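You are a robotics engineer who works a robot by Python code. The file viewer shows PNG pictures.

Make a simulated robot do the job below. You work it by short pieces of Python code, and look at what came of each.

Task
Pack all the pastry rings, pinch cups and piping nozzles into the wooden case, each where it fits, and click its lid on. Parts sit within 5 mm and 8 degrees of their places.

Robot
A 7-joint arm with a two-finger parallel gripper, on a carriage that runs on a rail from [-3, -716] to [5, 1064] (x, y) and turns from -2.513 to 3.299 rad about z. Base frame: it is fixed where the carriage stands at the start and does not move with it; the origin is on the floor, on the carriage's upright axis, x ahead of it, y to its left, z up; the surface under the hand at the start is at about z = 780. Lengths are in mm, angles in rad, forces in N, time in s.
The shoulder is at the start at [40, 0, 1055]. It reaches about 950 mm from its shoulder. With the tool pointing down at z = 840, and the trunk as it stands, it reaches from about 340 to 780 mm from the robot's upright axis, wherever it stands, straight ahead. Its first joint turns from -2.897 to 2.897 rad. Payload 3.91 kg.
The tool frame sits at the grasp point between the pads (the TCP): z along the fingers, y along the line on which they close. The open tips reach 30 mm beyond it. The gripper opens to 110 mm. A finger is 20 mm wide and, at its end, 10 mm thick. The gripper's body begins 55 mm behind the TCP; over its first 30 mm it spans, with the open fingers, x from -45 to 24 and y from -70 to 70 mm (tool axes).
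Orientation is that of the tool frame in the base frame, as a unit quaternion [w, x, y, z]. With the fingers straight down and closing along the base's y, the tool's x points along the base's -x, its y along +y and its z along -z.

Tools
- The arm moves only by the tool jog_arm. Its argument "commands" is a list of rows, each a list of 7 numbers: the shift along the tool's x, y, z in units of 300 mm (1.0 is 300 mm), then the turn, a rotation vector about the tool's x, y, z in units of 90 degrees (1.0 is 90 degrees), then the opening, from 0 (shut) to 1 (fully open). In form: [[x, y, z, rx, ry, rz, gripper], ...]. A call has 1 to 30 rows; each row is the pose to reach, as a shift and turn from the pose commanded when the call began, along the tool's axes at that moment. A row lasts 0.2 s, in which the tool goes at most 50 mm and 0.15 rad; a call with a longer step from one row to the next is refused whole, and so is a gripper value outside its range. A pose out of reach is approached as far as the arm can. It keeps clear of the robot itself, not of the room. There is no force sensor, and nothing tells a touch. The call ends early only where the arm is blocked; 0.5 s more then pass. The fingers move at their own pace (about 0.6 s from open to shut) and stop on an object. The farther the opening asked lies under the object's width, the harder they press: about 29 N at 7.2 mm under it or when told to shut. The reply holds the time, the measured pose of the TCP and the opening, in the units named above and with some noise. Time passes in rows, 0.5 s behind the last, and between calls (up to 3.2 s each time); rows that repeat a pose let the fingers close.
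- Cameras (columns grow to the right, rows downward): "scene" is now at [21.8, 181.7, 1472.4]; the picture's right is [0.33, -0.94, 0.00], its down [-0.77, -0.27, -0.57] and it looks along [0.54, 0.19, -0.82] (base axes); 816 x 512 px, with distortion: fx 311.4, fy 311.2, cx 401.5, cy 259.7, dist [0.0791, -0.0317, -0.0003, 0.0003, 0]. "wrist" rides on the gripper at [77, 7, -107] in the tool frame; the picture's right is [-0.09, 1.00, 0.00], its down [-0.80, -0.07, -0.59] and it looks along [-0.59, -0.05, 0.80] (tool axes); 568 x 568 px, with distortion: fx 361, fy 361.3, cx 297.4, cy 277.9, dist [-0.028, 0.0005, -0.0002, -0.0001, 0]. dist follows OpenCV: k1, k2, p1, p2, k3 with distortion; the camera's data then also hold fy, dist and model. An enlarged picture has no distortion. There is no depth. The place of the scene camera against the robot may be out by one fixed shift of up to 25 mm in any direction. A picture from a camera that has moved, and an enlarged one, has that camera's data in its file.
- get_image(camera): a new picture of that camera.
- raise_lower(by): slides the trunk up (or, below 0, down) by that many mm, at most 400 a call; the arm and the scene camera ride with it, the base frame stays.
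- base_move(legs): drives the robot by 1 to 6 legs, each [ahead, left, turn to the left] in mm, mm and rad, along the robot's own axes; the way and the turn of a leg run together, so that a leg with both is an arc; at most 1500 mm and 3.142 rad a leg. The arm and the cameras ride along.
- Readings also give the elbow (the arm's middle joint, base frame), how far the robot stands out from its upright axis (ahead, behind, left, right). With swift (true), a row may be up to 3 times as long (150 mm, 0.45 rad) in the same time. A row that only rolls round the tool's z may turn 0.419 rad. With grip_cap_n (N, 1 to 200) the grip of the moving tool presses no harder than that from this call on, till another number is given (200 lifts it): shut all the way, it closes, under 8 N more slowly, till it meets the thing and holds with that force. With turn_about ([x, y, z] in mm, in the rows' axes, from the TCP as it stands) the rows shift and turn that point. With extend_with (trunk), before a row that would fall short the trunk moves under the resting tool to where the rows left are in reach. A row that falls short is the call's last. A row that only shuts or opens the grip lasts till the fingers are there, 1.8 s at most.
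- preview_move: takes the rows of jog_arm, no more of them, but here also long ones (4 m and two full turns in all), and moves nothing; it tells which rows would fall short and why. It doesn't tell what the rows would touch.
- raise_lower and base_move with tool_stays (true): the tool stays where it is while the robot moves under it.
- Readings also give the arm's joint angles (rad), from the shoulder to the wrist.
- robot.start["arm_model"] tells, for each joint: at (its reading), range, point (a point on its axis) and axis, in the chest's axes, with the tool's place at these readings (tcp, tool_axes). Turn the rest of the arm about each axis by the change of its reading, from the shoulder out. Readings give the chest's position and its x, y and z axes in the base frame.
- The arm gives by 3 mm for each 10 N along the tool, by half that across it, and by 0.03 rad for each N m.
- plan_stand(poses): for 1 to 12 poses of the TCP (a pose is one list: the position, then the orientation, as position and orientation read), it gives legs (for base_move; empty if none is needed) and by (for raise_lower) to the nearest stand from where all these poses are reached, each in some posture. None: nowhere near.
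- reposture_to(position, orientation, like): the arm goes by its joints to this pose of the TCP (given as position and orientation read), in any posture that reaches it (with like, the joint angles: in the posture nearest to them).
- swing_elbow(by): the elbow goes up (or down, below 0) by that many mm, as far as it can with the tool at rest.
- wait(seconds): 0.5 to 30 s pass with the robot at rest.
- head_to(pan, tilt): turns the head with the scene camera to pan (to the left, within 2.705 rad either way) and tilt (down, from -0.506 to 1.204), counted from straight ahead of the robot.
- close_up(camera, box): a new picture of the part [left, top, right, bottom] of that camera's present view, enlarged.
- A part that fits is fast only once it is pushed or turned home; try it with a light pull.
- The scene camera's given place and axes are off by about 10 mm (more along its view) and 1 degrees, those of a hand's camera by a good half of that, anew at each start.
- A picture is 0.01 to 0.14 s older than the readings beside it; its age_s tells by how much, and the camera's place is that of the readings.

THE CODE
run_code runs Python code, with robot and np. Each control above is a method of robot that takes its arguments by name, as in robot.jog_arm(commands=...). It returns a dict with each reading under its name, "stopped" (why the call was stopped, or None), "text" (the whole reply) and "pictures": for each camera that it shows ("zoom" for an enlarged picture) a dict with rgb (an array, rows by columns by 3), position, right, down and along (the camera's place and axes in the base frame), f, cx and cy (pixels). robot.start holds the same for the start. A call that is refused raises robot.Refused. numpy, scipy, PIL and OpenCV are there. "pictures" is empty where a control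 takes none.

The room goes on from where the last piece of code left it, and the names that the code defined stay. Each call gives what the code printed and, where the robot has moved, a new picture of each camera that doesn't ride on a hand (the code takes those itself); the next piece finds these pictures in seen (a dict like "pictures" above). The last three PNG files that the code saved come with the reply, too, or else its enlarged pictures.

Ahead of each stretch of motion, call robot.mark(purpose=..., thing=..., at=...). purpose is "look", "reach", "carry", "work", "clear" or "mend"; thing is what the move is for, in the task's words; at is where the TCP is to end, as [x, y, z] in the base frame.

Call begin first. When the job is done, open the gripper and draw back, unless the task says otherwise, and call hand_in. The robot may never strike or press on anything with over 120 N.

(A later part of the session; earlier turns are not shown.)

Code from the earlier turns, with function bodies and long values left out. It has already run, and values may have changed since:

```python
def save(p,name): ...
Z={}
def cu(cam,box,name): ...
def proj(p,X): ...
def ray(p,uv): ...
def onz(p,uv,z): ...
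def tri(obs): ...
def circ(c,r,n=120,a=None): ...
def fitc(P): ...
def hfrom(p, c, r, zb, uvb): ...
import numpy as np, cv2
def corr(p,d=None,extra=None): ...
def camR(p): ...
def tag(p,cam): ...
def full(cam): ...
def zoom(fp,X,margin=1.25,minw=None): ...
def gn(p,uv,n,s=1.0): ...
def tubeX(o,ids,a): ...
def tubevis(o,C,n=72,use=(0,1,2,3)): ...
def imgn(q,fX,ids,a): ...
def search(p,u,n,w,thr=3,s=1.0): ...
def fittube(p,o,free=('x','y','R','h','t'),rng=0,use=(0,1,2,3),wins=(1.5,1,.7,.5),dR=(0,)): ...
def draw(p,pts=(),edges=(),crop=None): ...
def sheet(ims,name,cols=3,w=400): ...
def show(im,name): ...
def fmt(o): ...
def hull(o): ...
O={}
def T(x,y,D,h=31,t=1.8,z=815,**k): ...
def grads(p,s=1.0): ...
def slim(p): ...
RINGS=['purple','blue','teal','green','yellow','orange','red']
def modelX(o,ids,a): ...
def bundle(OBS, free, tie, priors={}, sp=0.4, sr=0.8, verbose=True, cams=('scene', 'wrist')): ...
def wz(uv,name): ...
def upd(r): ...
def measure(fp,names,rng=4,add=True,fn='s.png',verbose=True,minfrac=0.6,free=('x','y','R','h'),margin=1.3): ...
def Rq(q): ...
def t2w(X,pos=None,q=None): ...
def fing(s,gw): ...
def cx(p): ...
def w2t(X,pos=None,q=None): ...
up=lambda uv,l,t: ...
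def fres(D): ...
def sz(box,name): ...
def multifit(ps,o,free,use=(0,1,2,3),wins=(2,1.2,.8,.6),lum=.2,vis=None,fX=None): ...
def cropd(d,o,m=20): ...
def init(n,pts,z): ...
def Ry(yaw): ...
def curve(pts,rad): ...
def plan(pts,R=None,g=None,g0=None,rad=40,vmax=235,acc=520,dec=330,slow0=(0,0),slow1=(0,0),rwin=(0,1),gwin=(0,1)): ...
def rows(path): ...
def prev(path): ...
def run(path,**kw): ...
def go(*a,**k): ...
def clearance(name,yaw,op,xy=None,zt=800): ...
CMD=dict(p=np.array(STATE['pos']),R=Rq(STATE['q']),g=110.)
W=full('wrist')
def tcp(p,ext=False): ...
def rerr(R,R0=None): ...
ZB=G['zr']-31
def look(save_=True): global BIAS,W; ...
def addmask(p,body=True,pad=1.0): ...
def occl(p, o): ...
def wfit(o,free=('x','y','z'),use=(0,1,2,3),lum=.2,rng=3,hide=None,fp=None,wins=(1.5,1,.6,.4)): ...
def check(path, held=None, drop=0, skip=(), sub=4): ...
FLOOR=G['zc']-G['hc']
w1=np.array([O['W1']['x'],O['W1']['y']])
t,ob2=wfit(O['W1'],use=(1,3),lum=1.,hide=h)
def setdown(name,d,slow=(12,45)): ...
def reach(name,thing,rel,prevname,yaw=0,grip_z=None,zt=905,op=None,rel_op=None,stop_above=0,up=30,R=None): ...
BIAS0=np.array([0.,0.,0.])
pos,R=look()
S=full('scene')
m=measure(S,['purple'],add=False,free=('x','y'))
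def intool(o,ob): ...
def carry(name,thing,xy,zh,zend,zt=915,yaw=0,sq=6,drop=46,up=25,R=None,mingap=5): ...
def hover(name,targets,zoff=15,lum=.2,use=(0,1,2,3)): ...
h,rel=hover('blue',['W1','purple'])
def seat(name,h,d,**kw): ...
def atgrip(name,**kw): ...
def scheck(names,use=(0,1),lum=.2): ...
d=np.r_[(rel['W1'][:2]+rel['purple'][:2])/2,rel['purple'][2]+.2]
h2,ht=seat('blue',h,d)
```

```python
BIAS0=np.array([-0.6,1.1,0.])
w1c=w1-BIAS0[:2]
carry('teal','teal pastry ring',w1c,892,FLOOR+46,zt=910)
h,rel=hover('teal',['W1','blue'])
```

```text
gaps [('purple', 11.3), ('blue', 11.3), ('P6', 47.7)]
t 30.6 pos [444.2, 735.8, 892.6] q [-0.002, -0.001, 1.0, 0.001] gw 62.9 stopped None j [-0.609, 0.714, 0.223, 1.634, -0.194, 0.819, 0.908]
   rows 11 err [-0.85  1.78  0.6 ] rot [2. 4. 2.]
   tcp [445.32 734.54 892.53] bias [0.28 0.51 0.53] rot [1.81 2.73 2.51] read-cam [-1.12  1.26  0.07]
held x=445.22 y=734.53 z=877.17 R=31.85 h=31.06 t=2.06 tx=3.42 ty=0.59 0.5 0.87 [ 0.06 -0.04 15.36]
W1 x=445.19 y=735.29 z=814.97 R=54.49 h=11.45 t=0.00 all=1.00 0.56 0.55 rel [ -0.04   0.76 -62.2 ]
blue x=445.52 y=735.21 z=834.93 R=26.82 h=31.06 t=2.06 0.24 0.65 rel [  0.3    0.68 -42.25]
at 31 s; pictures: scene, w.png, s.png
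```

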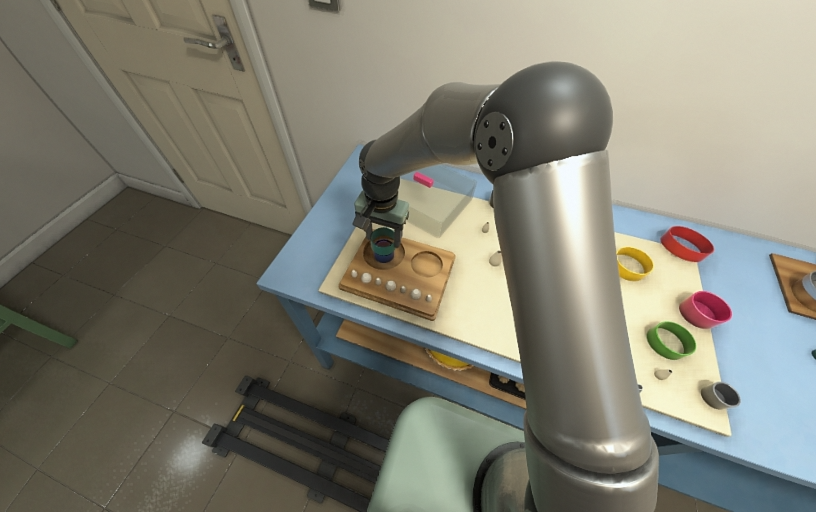

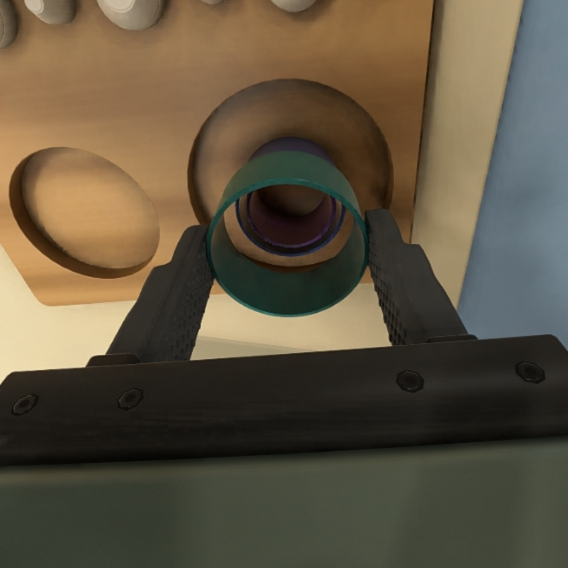

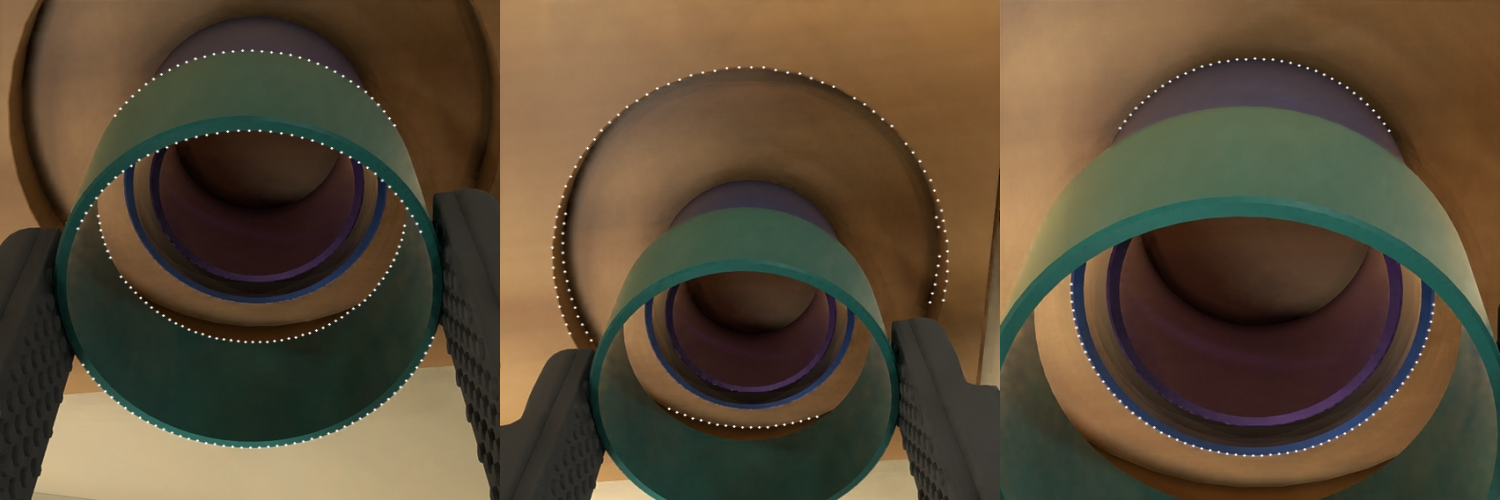

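```python
def ringdown(name,prevn):
    d=np.r_[(rel['W1'][:2]+rel[prevn][:2])/2,rel[prevn][2]+.3]; z0=intool(h,dict(p=W))[0][2]
    assert np.abs(d[:2]).max()<3 and np.abs(rel['W1'][:2]-rel[prevn][:2]).max()<2
    h2,ht=seat(name,h,d)
    assert abs(ht[2]-z0)<1.5 and abs(h2['z']-FLOOR-31)<2.5
    O[name].update(x=w1[0],y=w1[1],z=FLOOR+31)
ringdown('teal','blue')
reach('green','green pastry ring',78,RINGS[:3])
atgrip('green'); scheck(RINGS[:3])
```

```text
t 31.9 pos [444.9, 735.9, 851.1] q [0.0, 0.0, 1.0, 0.001] gw 62.9 stopped None j [-0.627, 0.785, 0.201, 1.642, -0.211, 0.735, 0.923]
   rows 4 err [-0.28  1.16  1.05] rot [2. 0. 0.]
   tcp [445.67 736.09 849.  ] bias [ 0.49  1.34 -1.05] rot [ 1.31 -3.49 -0.06] read-cam [-0.77 -0.19  2.1 ]
seated x=445.60 y=736.08 z=834.03 R=31.85 h=31.06 t=2.06 tx=0.81 ty=-2.00 0.62 [ 0.13 -0.03 14.97]
   gaps [('L2', 37.2), ('pink', 54.3), ('S3', 57.8)]
t 36.5 pos [445.5, 70.8, 841.3] q [0.0, -0.003, 1.0, -0.001] gw 90.3 stopped None j [0.684, 0.668, 0.108, 1.913, -0.129, 0.567, -0.496]
   rows 20 err [-0.39  0.9   1.29] rot [-2.  0.  6.]
   tcp [445.8   70.99 841.32] bias [-0.09  1.09  1.3 ] rot [-2.03 -0.72  3.37] read-cam [-0.3  -0.19 -0.02]
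at green [ 0.42 -0.2  16.21] 0.43 1.0
  scene purple [0.17 0.51] 0.38 1.0
  scene blue [0.73 0.17] 0.46 1.0
  scene teal [0.82 0.6 ] 0.44 0.99
at 37 s; pictures: scene, w.png, c.png
```

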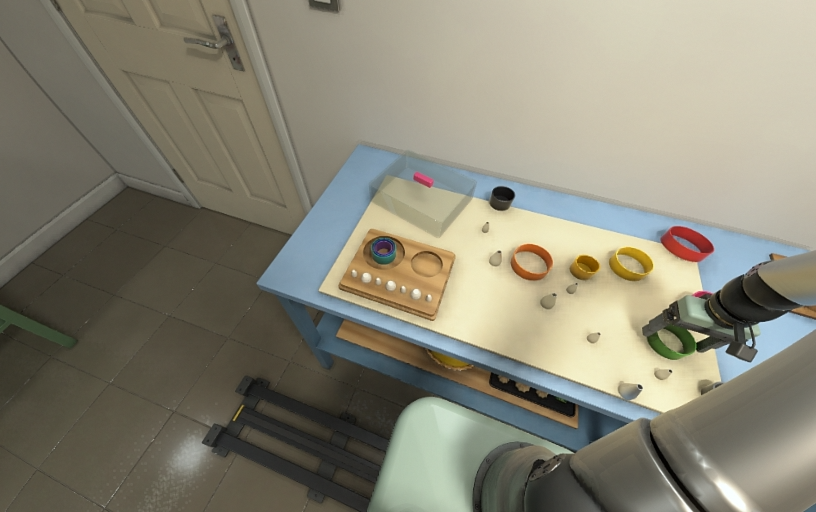

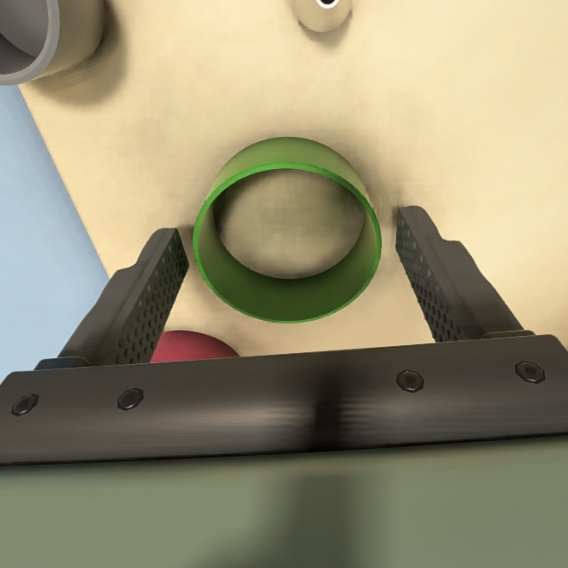

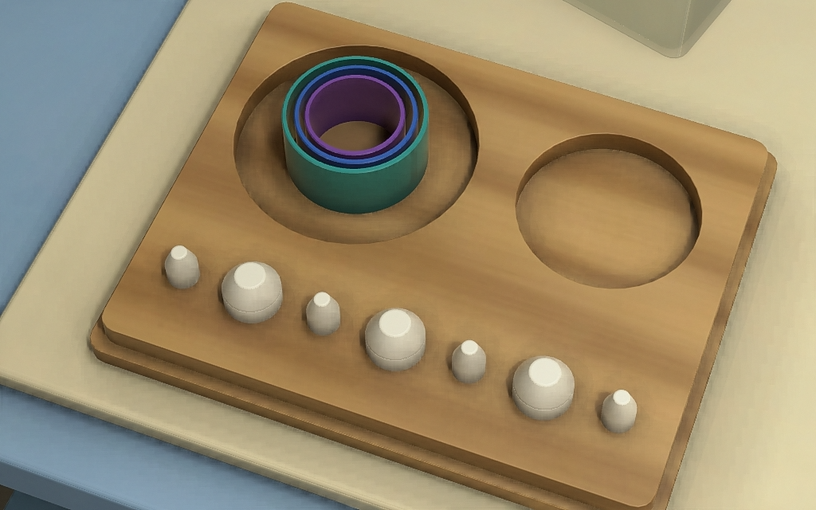

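```python
carry('green','green pastry ring',w1c,892,FLOOR+46,zt=912)
h,rel=hover('green',['W1','teal'])
```

```text
gaps [('purple', 11.3), ('teal', 11.3), ('blue', 11.3)]
t 41.2 pos [444.5, 736.4, 892.3] q [0.0, -0.003, 1.0, -0.001] gw 73.3 stopped None j [-0.599, 0.717, 0.239, 1.635, -0.216, 0.817, 0.927]
   rows 20 err [-0.55  2.38  0.3 ] rot [-2.  0.  6.]
   tcp [442.77 735.83 891.27] bias [-2.27  1.81 -0.73] rot [-1.31 -1.42  2.92] read-cam [1.73 0.57 1.03]
held x=442.41 y=735.77 z=875.30 R=36.82 h=31.06 t=2.06 tx=1.77 ty=1.12 0.45 0.86 [ 0.38 -0.04 15.96]
W1 x=442.72 y=736.19 z=814.37 R=54.49 h=11.45 t=0.00 all=1.00 0.6 0.63 rel [  0.3    0.42 -60.93]
teal x=443.22 y=736.50 z=834.14 R=31.85 h=31.06 t=2.06 0.36 0.68 rel [  0.81   0.73 -41.16]
at 41 s; pictures: scene, w.png, s.png
```

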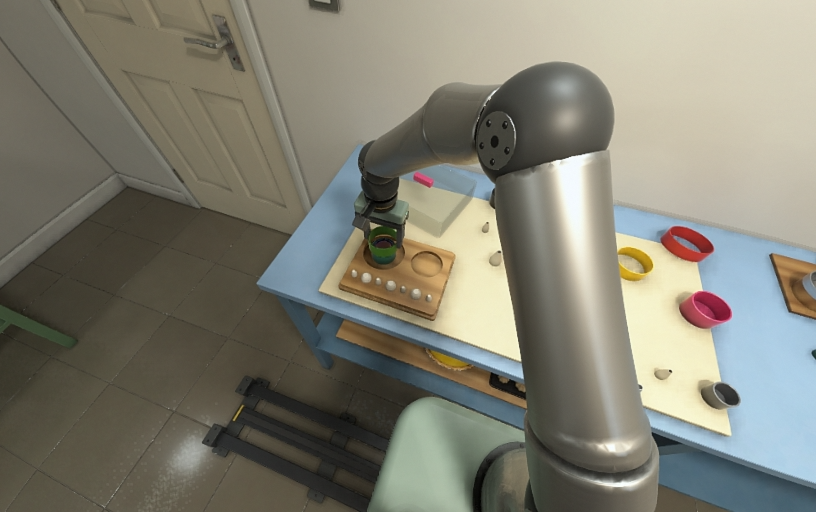

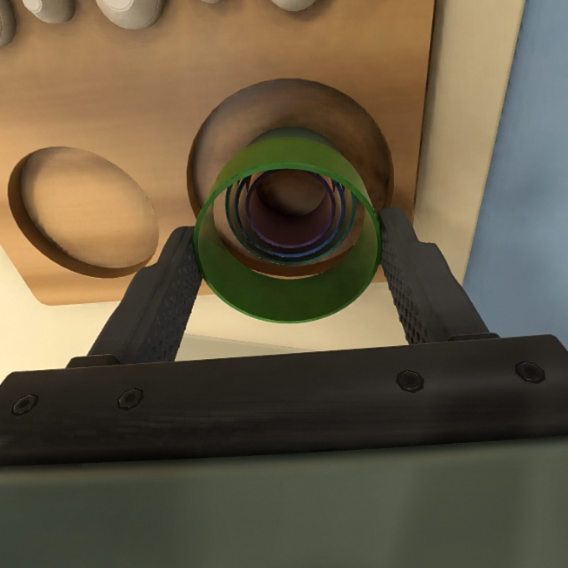

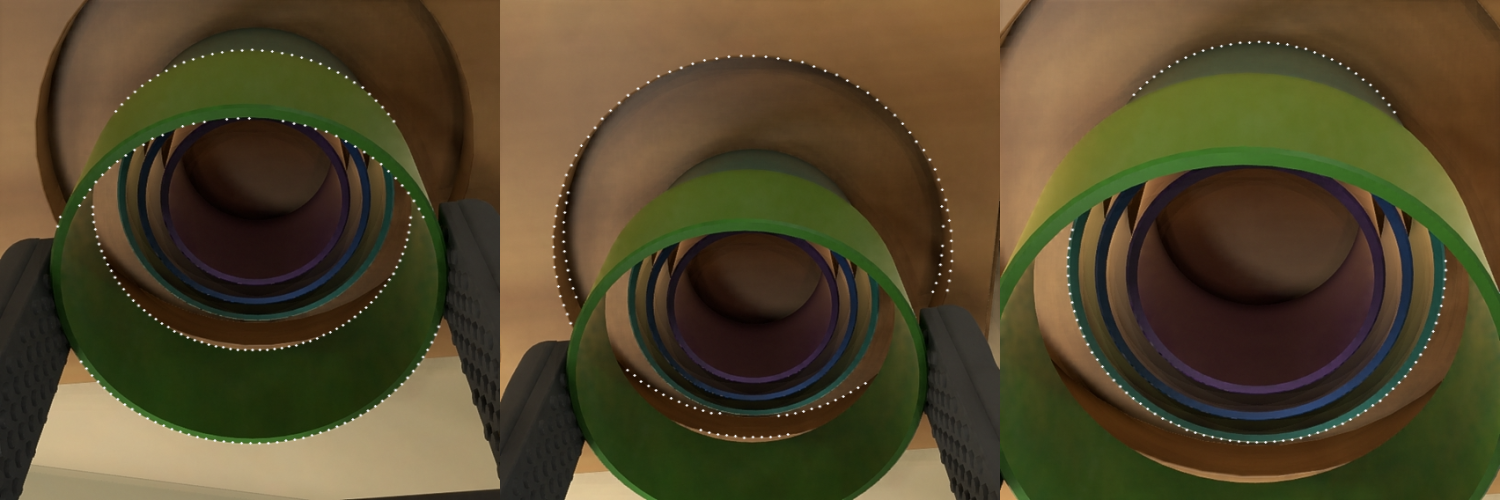

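```python
LC={}
for k,(a,b) in {'nr':((437,414),(457,425)),'nl':((82,208),(60,210)),'fl':((358,33),(274,25)),'nrb':((455,507),(443,508)),'h1':((352,142),(325,145)),'h2':((420,228),(398,231))}.items():
    X,e=tri([(cx(Z['b']),a),(cx(Z['lid1']),b)]); LC[k]=X; print(k,X,np.array(e))
LC['fr']=onz(cx(Z['lid1']),(654,198),LC['nr'][2]); print(LC['fr'])
i=0
for a,b in(('nr','nl'),('nr','fr')):
    for t in np.linspace(0,1,16):
        X=LC[a]+(LC[b]-LC[a])*t; O['Q%d'%i]=T(X[0],X[1],6,z=LC['nr'][2]+1); i+=1
ringdown('green','teal')
reach('yellow','yellow pastry ring',88,RINGS[:4],zt=912)
atgrip('yellow'); scheck(RINGS[:4])
```

```text
nr [563.58 619.23 849.34] [0.01 0.01]
nl [626.02 851.99 858.01] [0.05 0.05]
fl [814.29 799.74 856.32] [0.01 0.01]
nrb [557.8  617.97 793.51] [0.17 0.17]
h1 [697.68 731.94 880.22] [0.08 0.08]
h2 [669.04 681.95 862.03] [0.02 0.02]
[756.24 564.23 849.34]
t 42.4 pos [445.0, 738.2, 852.0] q [0.0, -0.003, 1.0, -0.001] gw 73.3 stopped None j [-0.613, 0.787, 0.22, 1.639, -0.232, 0.744, 0.937]
   rows 4 err [-0.6   3.6   0.86] rot [-2.  0.  6.]
   tcp [444.3  735.89 850.09] bias [-1.3   1.29 -1.05] rot [-0.96 -1.76  1.8 ] read-cam [0.7  2.31 1.91]
seated x=443.88 y=735.85 z=834.39 R=36.82 h=31.06 t=2.06 tx=1.85 ty=2.92 0.62 [ 0.44 -0.02 15.69]
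   gaps [('ycup', 37.3), ('L1', 44.2), ('orange', 57.0)]
t 47.1 pos [632.5, 139.5, 840.9] q [0.0, 0.001, 1.0, 0.0] gw 99.7 stopped None j [0.454, 0.942, 0.192, 1.346, -0.206, 0.874, -0.206]
   rows 20 err [-0.59  1.69  0.89] rot [-0.  0. -2.]
   tcp [633.36 138.87 839.77] bias [ 0.27  1.06 -0.24] rot [-2.99 -2.61 -2.11] read-cam [-0.86  0.63  1.13]
at yellow [ 0.14 -0.55 15.04] 0.47 0.95
  scene purple [0.21 0.58] 0.37 1.0
  scene blue [0.82 0.26] 0.48 1.0
  scene teal [0.83 0.63] 0.38 1.0
  scene green [0.38 0.45] 0.49 0.99
at 47 s; pictures: scene, w.png, c.png
```

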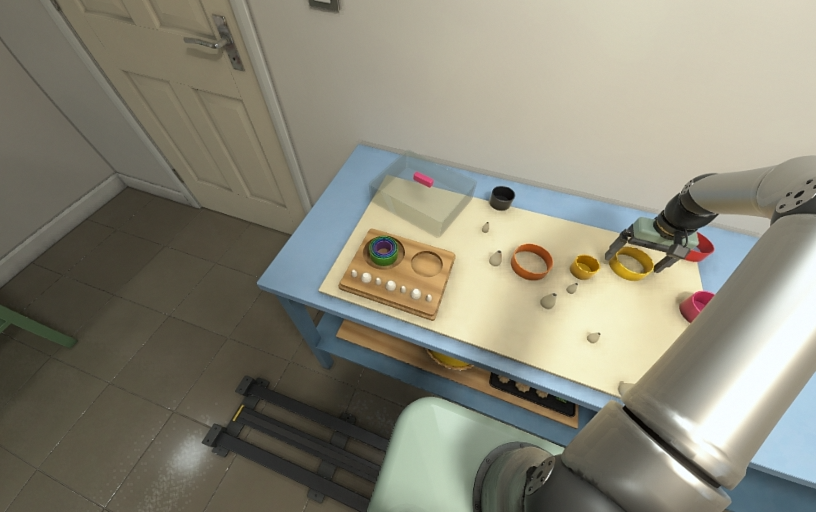

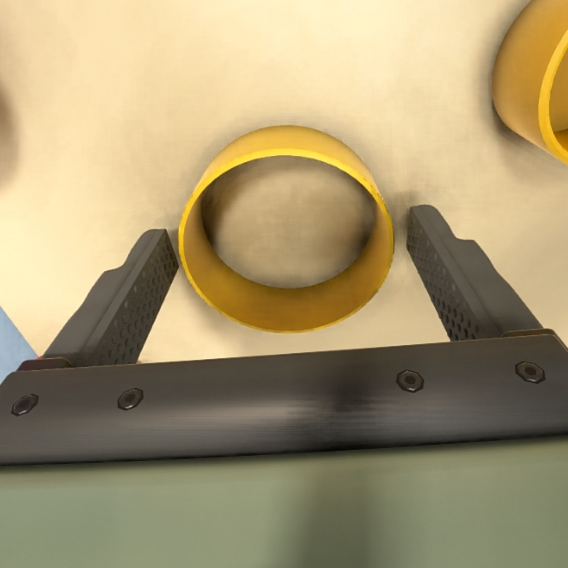

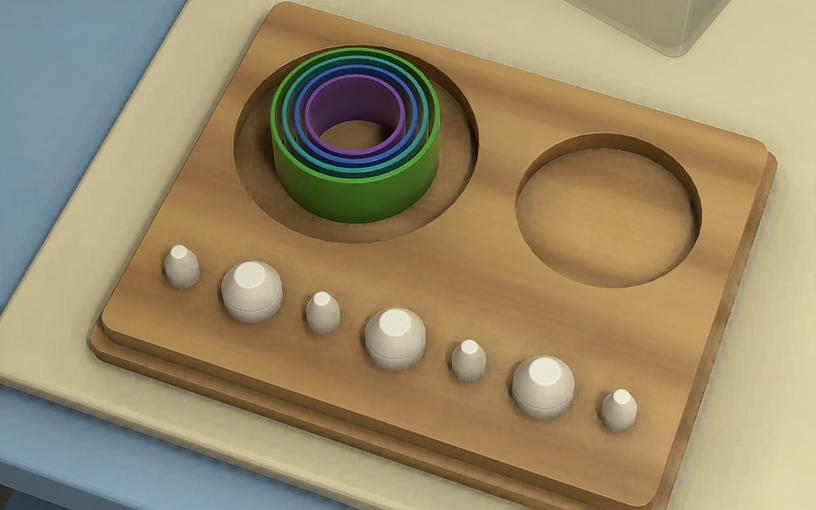

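```python
for k in O:
    if k.startswith('Q'): O[k]['z']=860.
carry('yellow','yellow pastry ring',w1c,892,FLOOR+46,zt=915)
h,rel=hover('yellow',['W1','green'])
```

```text
gaps [('purple', 11.3), ('teal', 11.3), ('green', 11.3)]
t 51.5 pos [446.4, 734.6, 893.3] q [0.0, 0.001, 1.0, 0.0] gw 83.2 stopped None j [-0.599, 0.716, 0.239, 1.637, -0.216, 0.815, 0.93]
   rows 19 err [1.35 0.58 1.3 ] rot [-0.  0. -2.]
   tcp [444.4  735.57 892.14] bias [-0.65  1.55  0.14] rot [-0.52 -1.13 -2.96] read-cam [ 2.   -0.97  1.16]
held x=444.30 y=735.50 z=877.75 R=41.79 h=31.06 t=2.06 tx=2.19 ty=4.63 0.5 0.83 [ 0.12 -0.07 14.39]
W1 x=444.11 y=736.45 z=815.42 R=54.49 h=11.45 t=0.00 all=1.00 0.6 0.74 rel [ -0.19   0.95 -62.32]
green x=444.07 y=736.56 z=835.51 R=36.82 h=31.06 t=2.06 0.34 0.68 rel [ -0.23   1.06 -42.23]
at 52 s; pictures: scene, w.png, s.png
```

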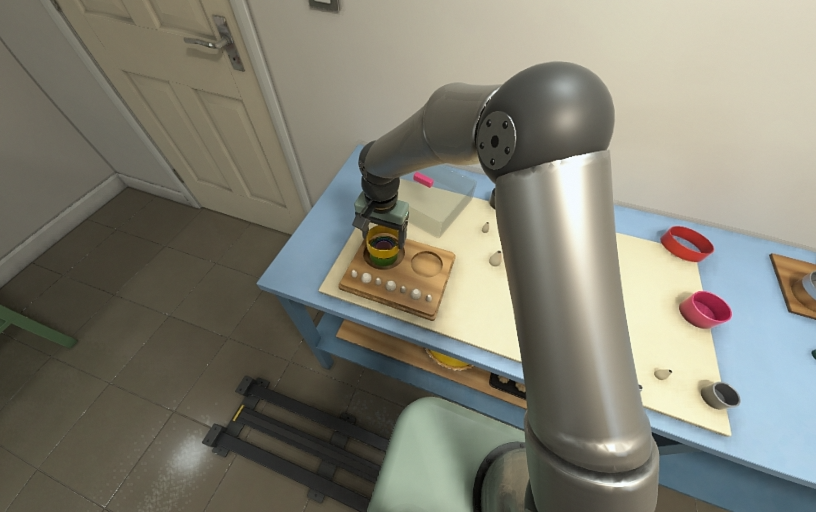

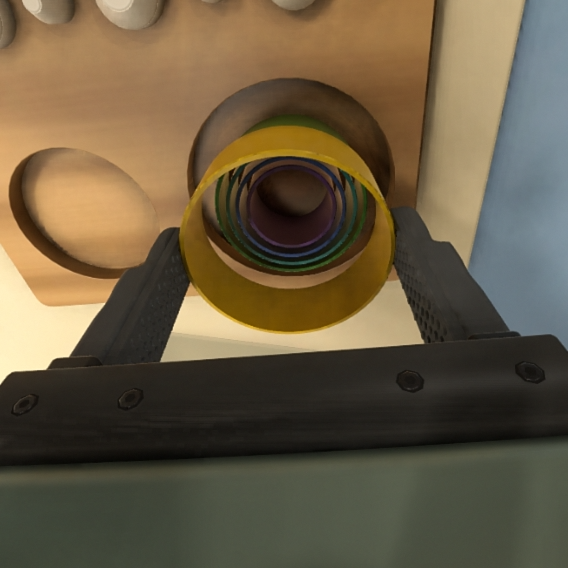

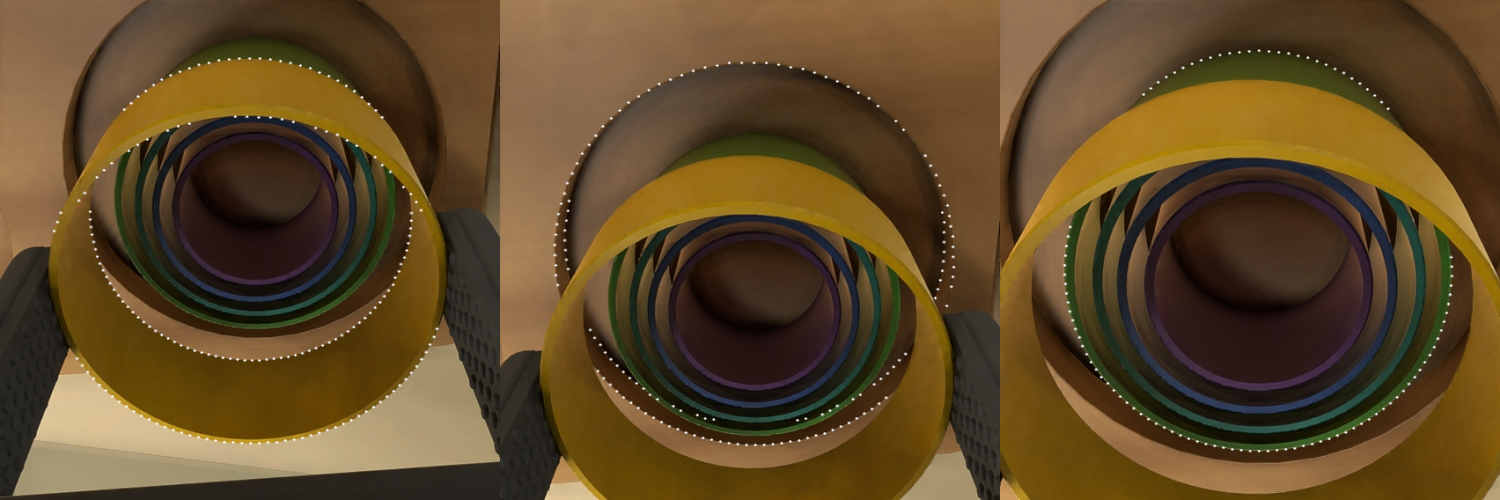

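```python
print(clearance('orange',-25,108))
ringdown('yellow','green')
reach('orange','orange pastry ring',98,RINGS[:5],zt=910,yaw=-25,op=108)
atgrip('orange'); scheck(RINGS[:5])
```

```text
(np.float64(29.4), 'L1')
t 52.8 pos [444.2, 737.8, 850.1] q [0.0, 0.001, 1.0, 0.0] gw 83.2 stopped None j [-0.614, 0.789, 0.218, 1.639, -0.23, 0.74, 0.942]
   rows 4 err [-0.64  2.77  0.03] rot [-0.  0. -2.]
   tcp [444.89 735.91 850.97] bias [0.05 0.88 0.9 ] rot [-0.53 -2.83 -2.38] read-cam [-0.69  1.89 -0.87]
seated x=445.38 y=736.06 z=835.06 R=41.79 h=31.06 t=2.06 tx=3.12 ty=17.52 0.5 [-0.45  0.16 15.91]
Traceback (most recent call last):
  File "code33", line 3, in <module>
    ringdown('yellow','green')
    ~~~~~~~~^^^^^^^^^^^^^^^^^^
  File "code29", line 6, in ringdown
    assert abs(ht[2]-z0)<1.5 and abs(h2['z']-FLOOR-31)<2.5
           ^^^^^^^^^^^^^^^^^^^^^^^^^^^^^^^^^^^^^^^^^^^^^^^
AssertionError
at 53 s; pictures: scene, 153_zoom.png
```

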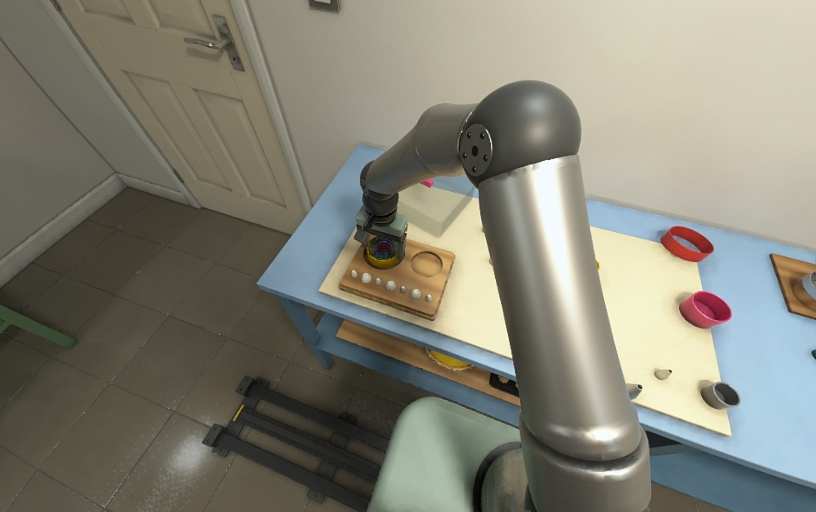

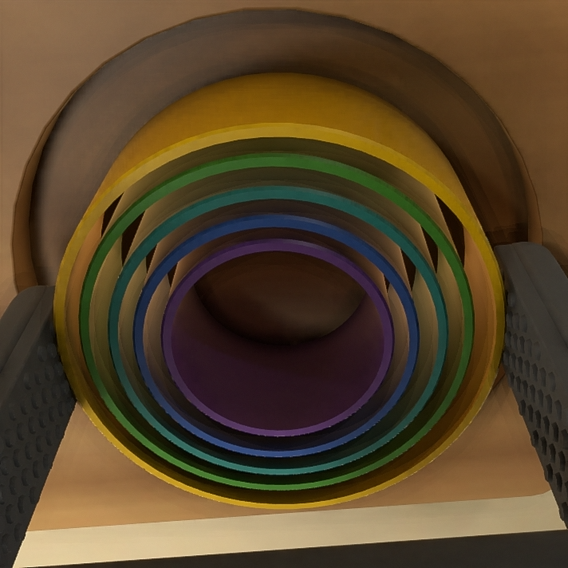

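```python
O['yellow'].update(x=w1[0],y=w1[1],z=FLOOR+31)
reach('orange','orange pastry ring',98,RINGS[:5],zt=910,yaw=-25,op=108)
atgrip('orange'); scheck(RINGS[:5])
```

```text
gaps [('L1', 29.6), ('S2', 34.6), ('Q0', 42.4)]
t 56.5 pos [553.0, 371.3, 840.6] q [0.0, 0.217, 0.976, 0.001] gw 107.1 stopped None j [0.023, 0.705, 0.093, 1.829, -0.103, 0.613, 0.567]
   rows 15 err [0.73 1.36 0.59] rot [ 1.95 -0.43 -1.22]
   tcp [553.22 371.29 840.05] bias [0.95 1.35 0.03] rot [ 1.13 -3.68 -1.14] read-cam [-0.22  0.01  0.55]
at orange [ 0.74 -0.38 15.64] 0.49 0.93
  scene purple [0.19 0.51] 0.39 1.0
  scene blue [0.77 0.2 ] 0.47 1.0
  scene teal [0.83 0.61] 0.41 1.0
  scene green [0.33 0.4 ] 0.47 1.0
  scene yellow [0.53 1.03] 0.5 1.0
at 56 s; pictures: scene, w.png, c.png
```

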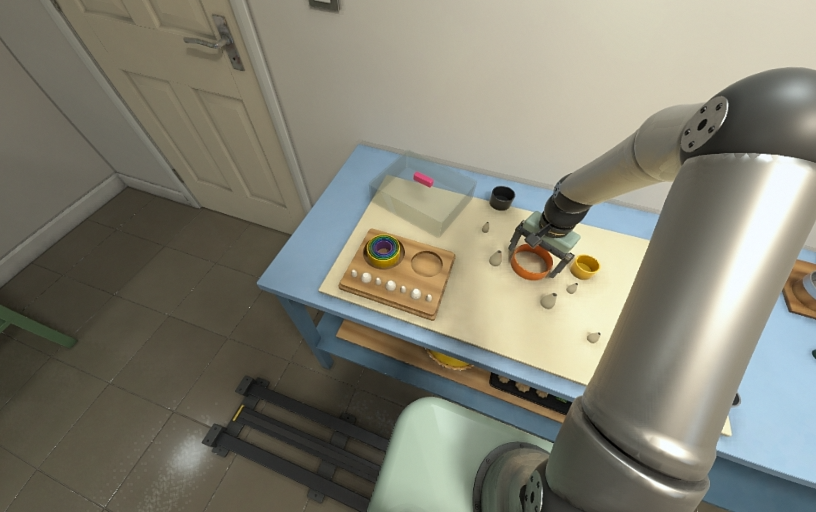

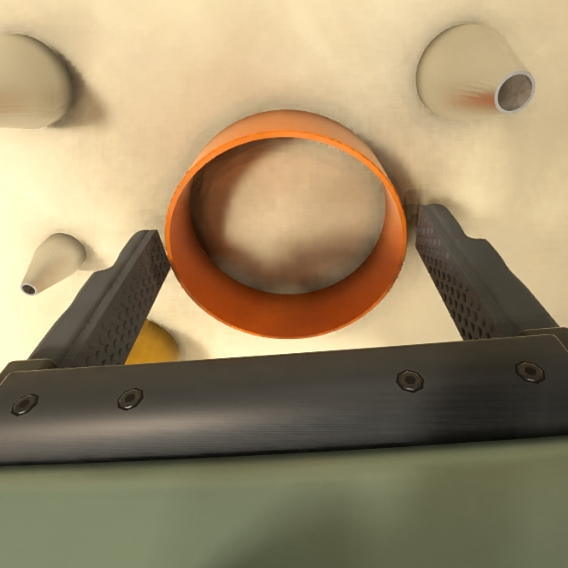

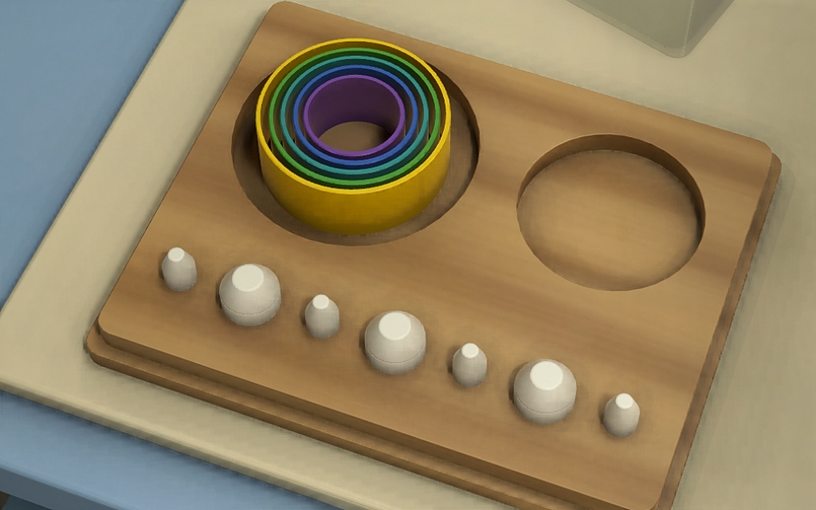

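```python
carry('orange','orange pastry ring',w1c,892,FLOOR+46,zt=918,up=40)
h,rel=hover('orange',['W1','yellow'])
```

```text
gaps [('purple', 11.3), ('teal', 11.3), ('green', 11.3)]
t 59.9 pos [444.8, 736.3, 893.2] q [-0.002, -0.001, 1.0, 0.001] gw 93.0 stopped None j [-0.599, 0.717, 0.237, 1.634, -0.209, 0.819, 0.922]
   rows 14 err [-0.25  2.28  1.2 ] rot [2. 4. 2.]
   tcp [445.1  735.83 891.68] bias [ 0.05  1.8  -0.32] rot [ 0.78  0.83 -1.4 ] read-cam [-0.3   0.47  1.52]
held x=444.30 y=735.75 z=876.46 R=46.83 h=31.06 t=2.06 tx=2.02 ty=4.68 0.4 0.86 [ 0.79 -0.09 15.22]
W1 x=444.46 y=735.85 z=814.04 R=54.49 h=11.45 t=0.00 all=1.00 0.64 0.64 rel [  0.16   0.1  -62.42]
yellow x=444.49 y=736.54 z=833.76 R=41.79 h=31.06 t=2.06 0.56 0.67 rel [  0.19   0.79 -42.7 ]
at 60 s; pictures: scene, w.png, s.png
```

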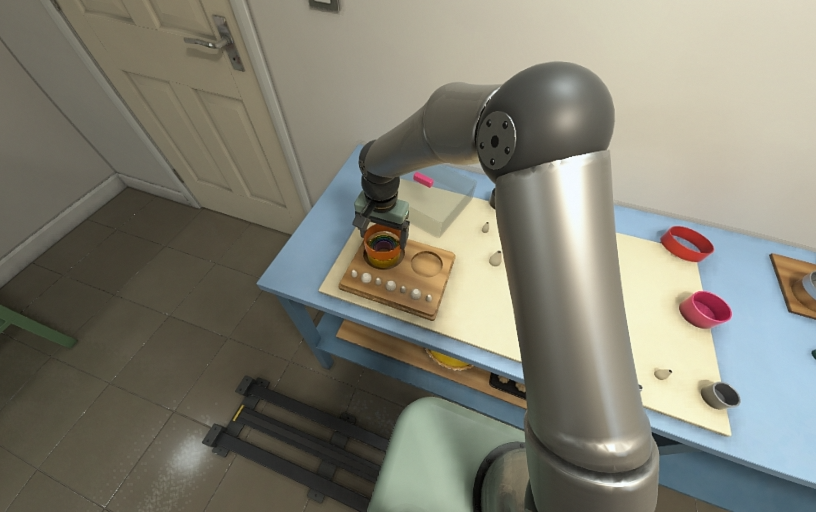

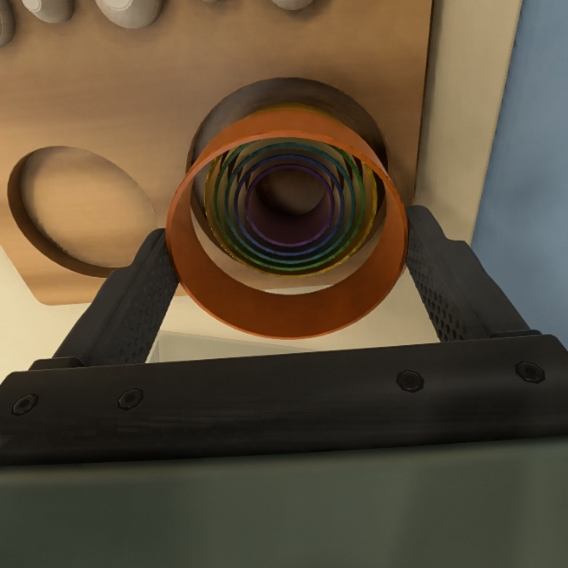

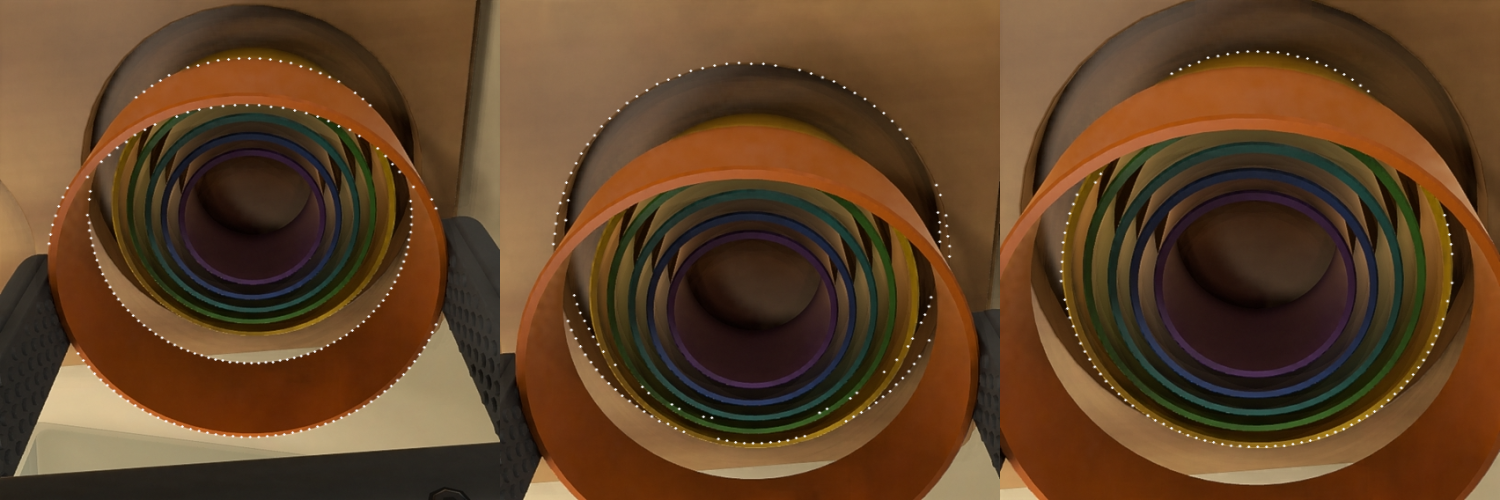

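```python
def ringdown(name,prevn):
    d=np.r_[(rel['W1'][:2]+rel[prevn][:2])/2,(rel[prevn][2]+rel['W1'][2]+19.6)/2+.3]; z0=intool(h,dict(p=W))[0][2]
    assert np.abs(d[:2]).max()<3 and np.abs(rel['W1'][:2]-rel[prevn][:2]).max()<2
    h2,ht=seat(name,h,d)
    assert abs(ht[2]-z0)<2.5 and abs(h2['z']-FLOOR-31)<3
    O[name].update(x=w1[0],y=w1[1],z=FLOOR+31)
ringdown('orange','yellow')
for k,hh in dict(pink=42,black=39,ycup=36,gcup=33).items(): O[k]['h']=float(hh); O[k]['b']=3.; print(k,fmt(O[k]))
reach('pink','pink pinch cup',108,RINGS[:6],zt=912)
atgrip('pink',use=(0,1),lum=.7); scheck(RINGS[:6])
```

```text
t 61.1 pos [445.5, 736.8, 851.0] q [-0.002, -0.001, 1.0, 0.001] gw 93.0 stopped None j [-0.6, 0.789, 0.236, 1.639, -0.243, 0.744, 0.946]
   rows 4 err [0.28 2.33 1.46] rot [2. 4. 2.]
   tcp [445.9  737.06 849.92] bias [0.68 2.59 0.38] rot [3.16 0.14 2.23] read-cam [-0.4  -0.26  1.08]
seated x=445.08 y=736.86 z=834.69 R=46.83 h=31.06 t=2.06 tx=8.85 ty=3.62 0.65 [ 0.82 -0.25 15.22]
pink x=546.58 y=-3.86 z=835.41 R=37.96 h=42.00 t=2.99 b=3.00 all=1.00
black x=751.47 y=481.00 z=832.60 R=32.97 h=39.00 t=3.01 b=3.00 all=1.00
ycup x=578.17 y=246.92 z=829.26 R=27.97 h=36.00 t=3.02 b=3.00 all=1.00
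gcup x=353.67 y=-3.90 z=826.08 R=22.97 h=33.00 t=3.02 b=3.00 all=1.00
   gaps [('L1', 46.5), ('L2', 46.9), ('ycup', 56.2)]
t 66.2 pos [546.1, -3.3, 850.1] q [-0.002, -0.001, 1.0, 0.0] gw 92.2 stopped None j [0.716, 0.897, 0.175, 1.401, -0.185, 0.86, -0.485]
   rows 22 err [-1.08  1.66 -0.31] rot [0. 4. 2.]
   tcp [546.46  -5.76 849.83] bias [-0.72 -0.8  -0.58] rot [-1.7   0.34 -0.39] read-cam [-0.36  2.46  0.27]
at pink [-0.59  0.09 15.32] 0.26 1.0
  scene purple [0.13 0.48] 0.38 1.0
  scene blue [0.67 0.14] 0.45 1.0
  scene teal [0.72 0.54] 0.41 1.0
  scene green [0.23 0.34] 0.45 1.0
  scene yellow [0.47 0.98] 0.5 1.0
  scene orange [0.24 0.57] 0.44 0.99
at 66 s; pictures: scene, w.png, c.png
```

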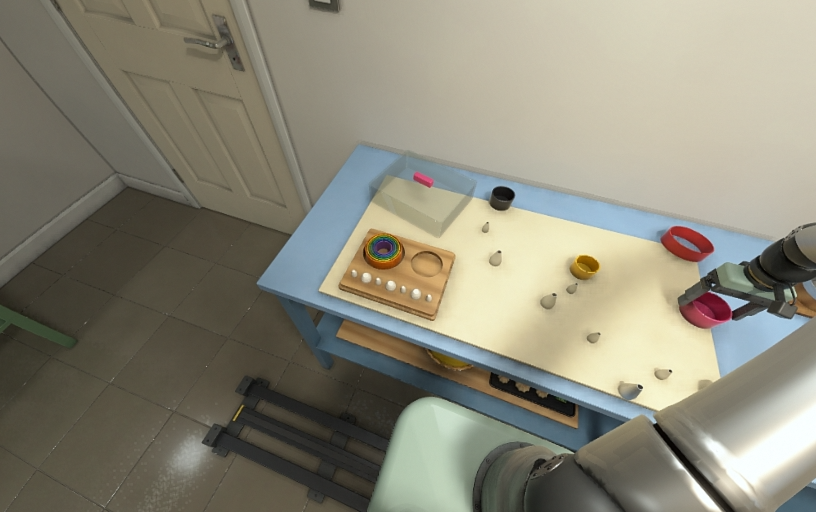

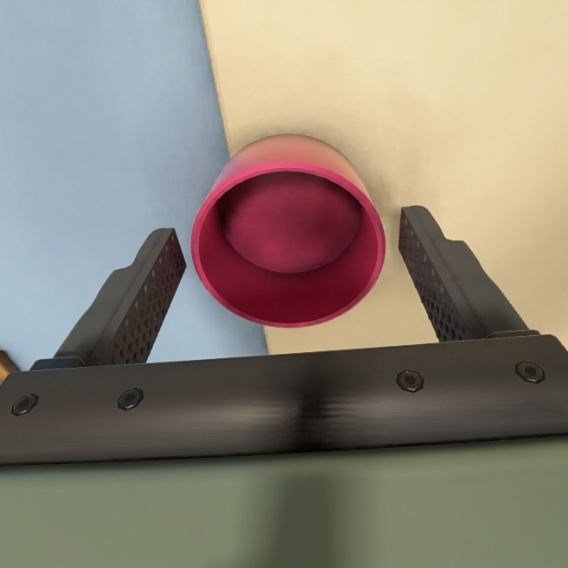

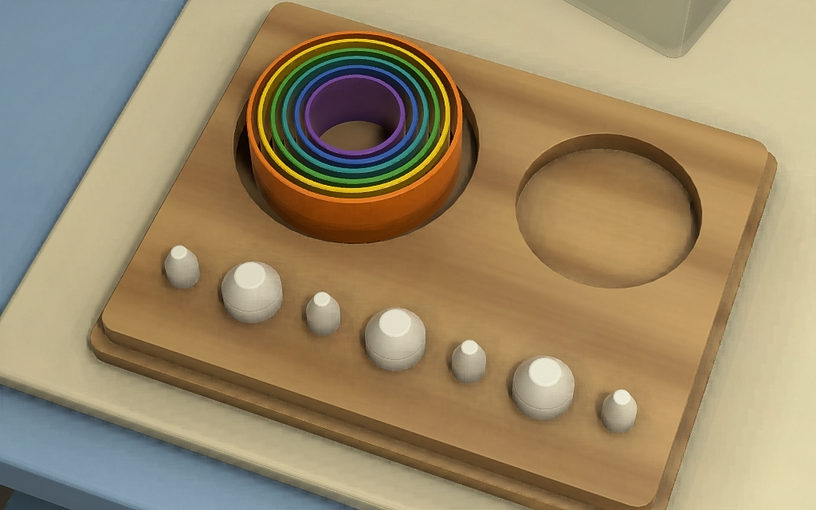

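```python
w2=np.array([O['W2']['x'],O['W2']['y']]); w2c=w2-BIAS0[:2]
for k in('pink','black','ycup','gcup'): O[k]['h']=O[k]['z']-ZB
carry('pink','pink pinch cup',w2c,895,FLOOR+57,zt=920,drop=57)
h,rel=hover('pink',['W2','green'],lum=.7,use=(0,1)); print(rel['green'][:2]+w2-w1-[.3,.4])
```

```text
gaps [('L2', 25.2), ('L1', 25.4), ('orange', 32.5)]
t 70.7 pos [448.9, 619.4, 897.7] q [-0.002, -0.001, 1.0, 0.0] gw 74.9 stopped None j [-0.384, 0.576, 0.262, 1.897, -0.222, 0.7, 0.775]
   rows 19 err [-0.59  1.3   2.7 ] rot [0. 4. 2.]
   tcp [448.35 618.82 895.33] bias [-1.14  0.72  0.33] rot [-1.78  0.4  -0.47] read-cam [0.55 0.58 2.37]
held x=449.06 y=618.75 z=880.02 R=37.96 h=41.40 t=2.99 b=3.00 all=1.00 tx=-0.40 ty=1.13 0.33 0.8 [-0.71 -0.05 15.31]
W2 x=448.86 y=618.78 z=813.16 R=40.51 h=11.45 t=0.00 all=1.00 0.43 0.23 rel [ -0.2    0.03 -66.86]
green x=444.28 y=734.87 z=834.32 R=36.82 h=31.06 t=2.06 0.66 0.47 rel [ -4.77 116.12 -45.7 ]
[-0.63 -0.2 ]
at 71 s; pictures: scene, w.png, s.png
```

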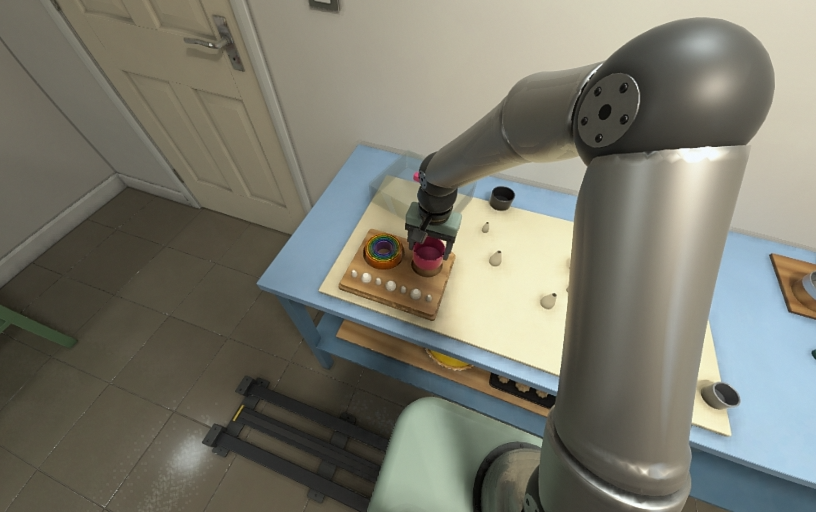

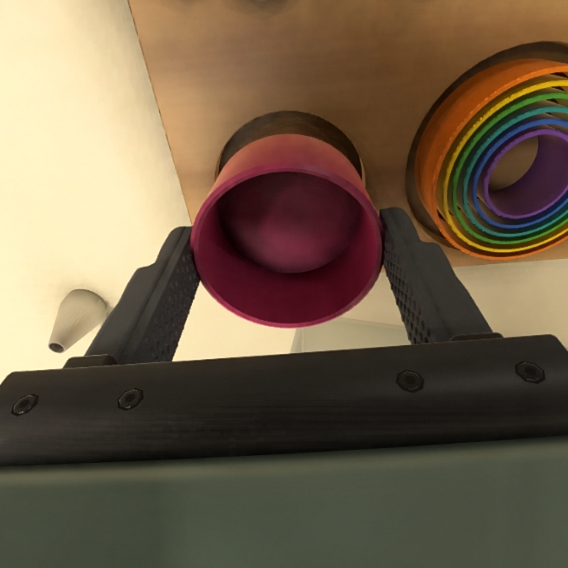

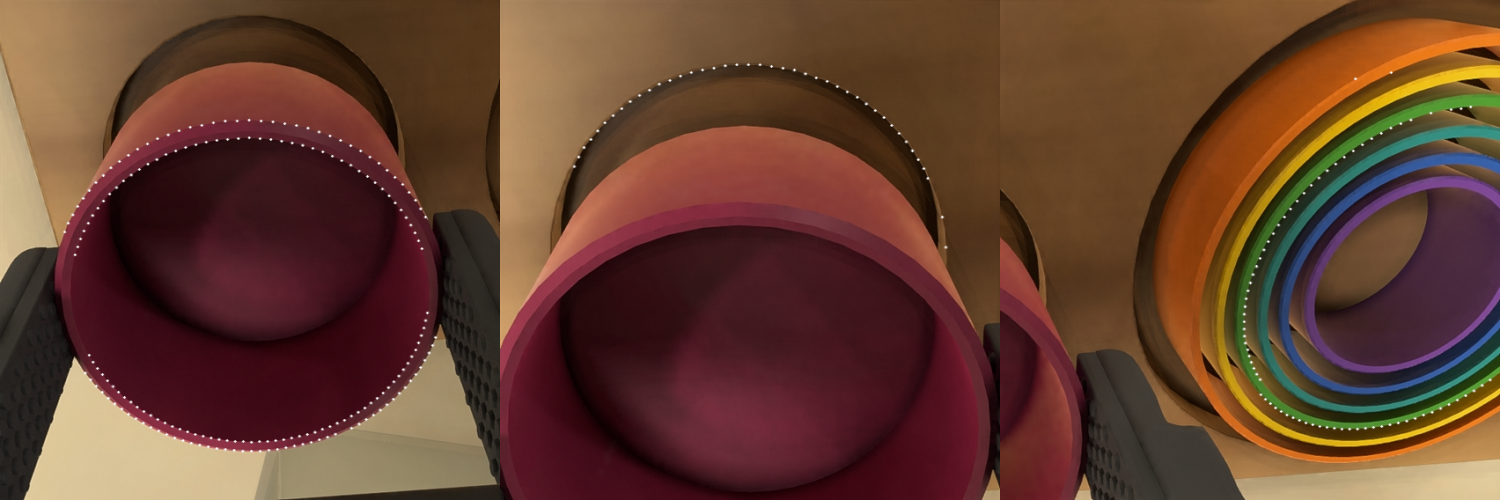

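```python
d=np.array([-.4,0,-35.2])
h2,ht=seat('pink',h,d,lum=.7,use=(0,1))
assert abs(ht[2]-15.3)<1.5
O['pink'].update(x=w2[0],y=w2[1],z=FLOOR+41.4)
reach('black','black pinch cup',89,['pink'],zt=915,grip_z=O['black']['z']+23,up=25)
m,ob=atgrip('black',use=(0,1),lum=1.); show(ob['im'],'s.png'); scheck(['pink'])
```

```text
t 71.8 pos [449.2, 620.3, 859.7] q [-0.002, 0.0, 1.0, 0.0] gw 74.9 stopped None j [-0.403, 0.642, 0.237, 1.906, -0.244, 0.625, 0.792]
   rows 4 err [ 0.11  2.2  -0.1 ] rot [ 0.  4. -0.]
   tcp [448.87 620.35 859.75] bias [-0.22  2.25 -0.05] rot [-0.38  1.27  0.49] read-cam [ 0.33 -0.05 -0.05]
seated x=449.52 y=620.28 z=844.53 R=37.96 h=41.40 t=2.99 b=3.00 all=1.00 tx=1.09 ty=2.66 0.77 [-0.67 -0.06 15.22]
   gaps [('orange', 13.7), ('yellow', 18.7), ('green', 23.7)]
t 75.1 pos [751.6, 481.4, 856.9] q [-0.001, -0.001, 1.0, 0.0] gw 81.6 stopped None j [-0.113, 1.237, 0.227, 0.682, -0.225, 1.239, 0.262]
   rows 13 err [-0.47  1.5   1.3 ] rot [0. 2. 2.]
   tcp [751.82 481.77 855.94] bias [-0.25  1.87  0.34] rot [ 3.4  -0.21 -0.59] read-cam [-0.22 -0.37  0.96]
at black [ 0.35 -0.32 24.08] 0.22 1.0
  scene pink [0.55 0.31] 0.35 0.98
at 75 s; pictures: scene, w.png, s.png, c.png
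```

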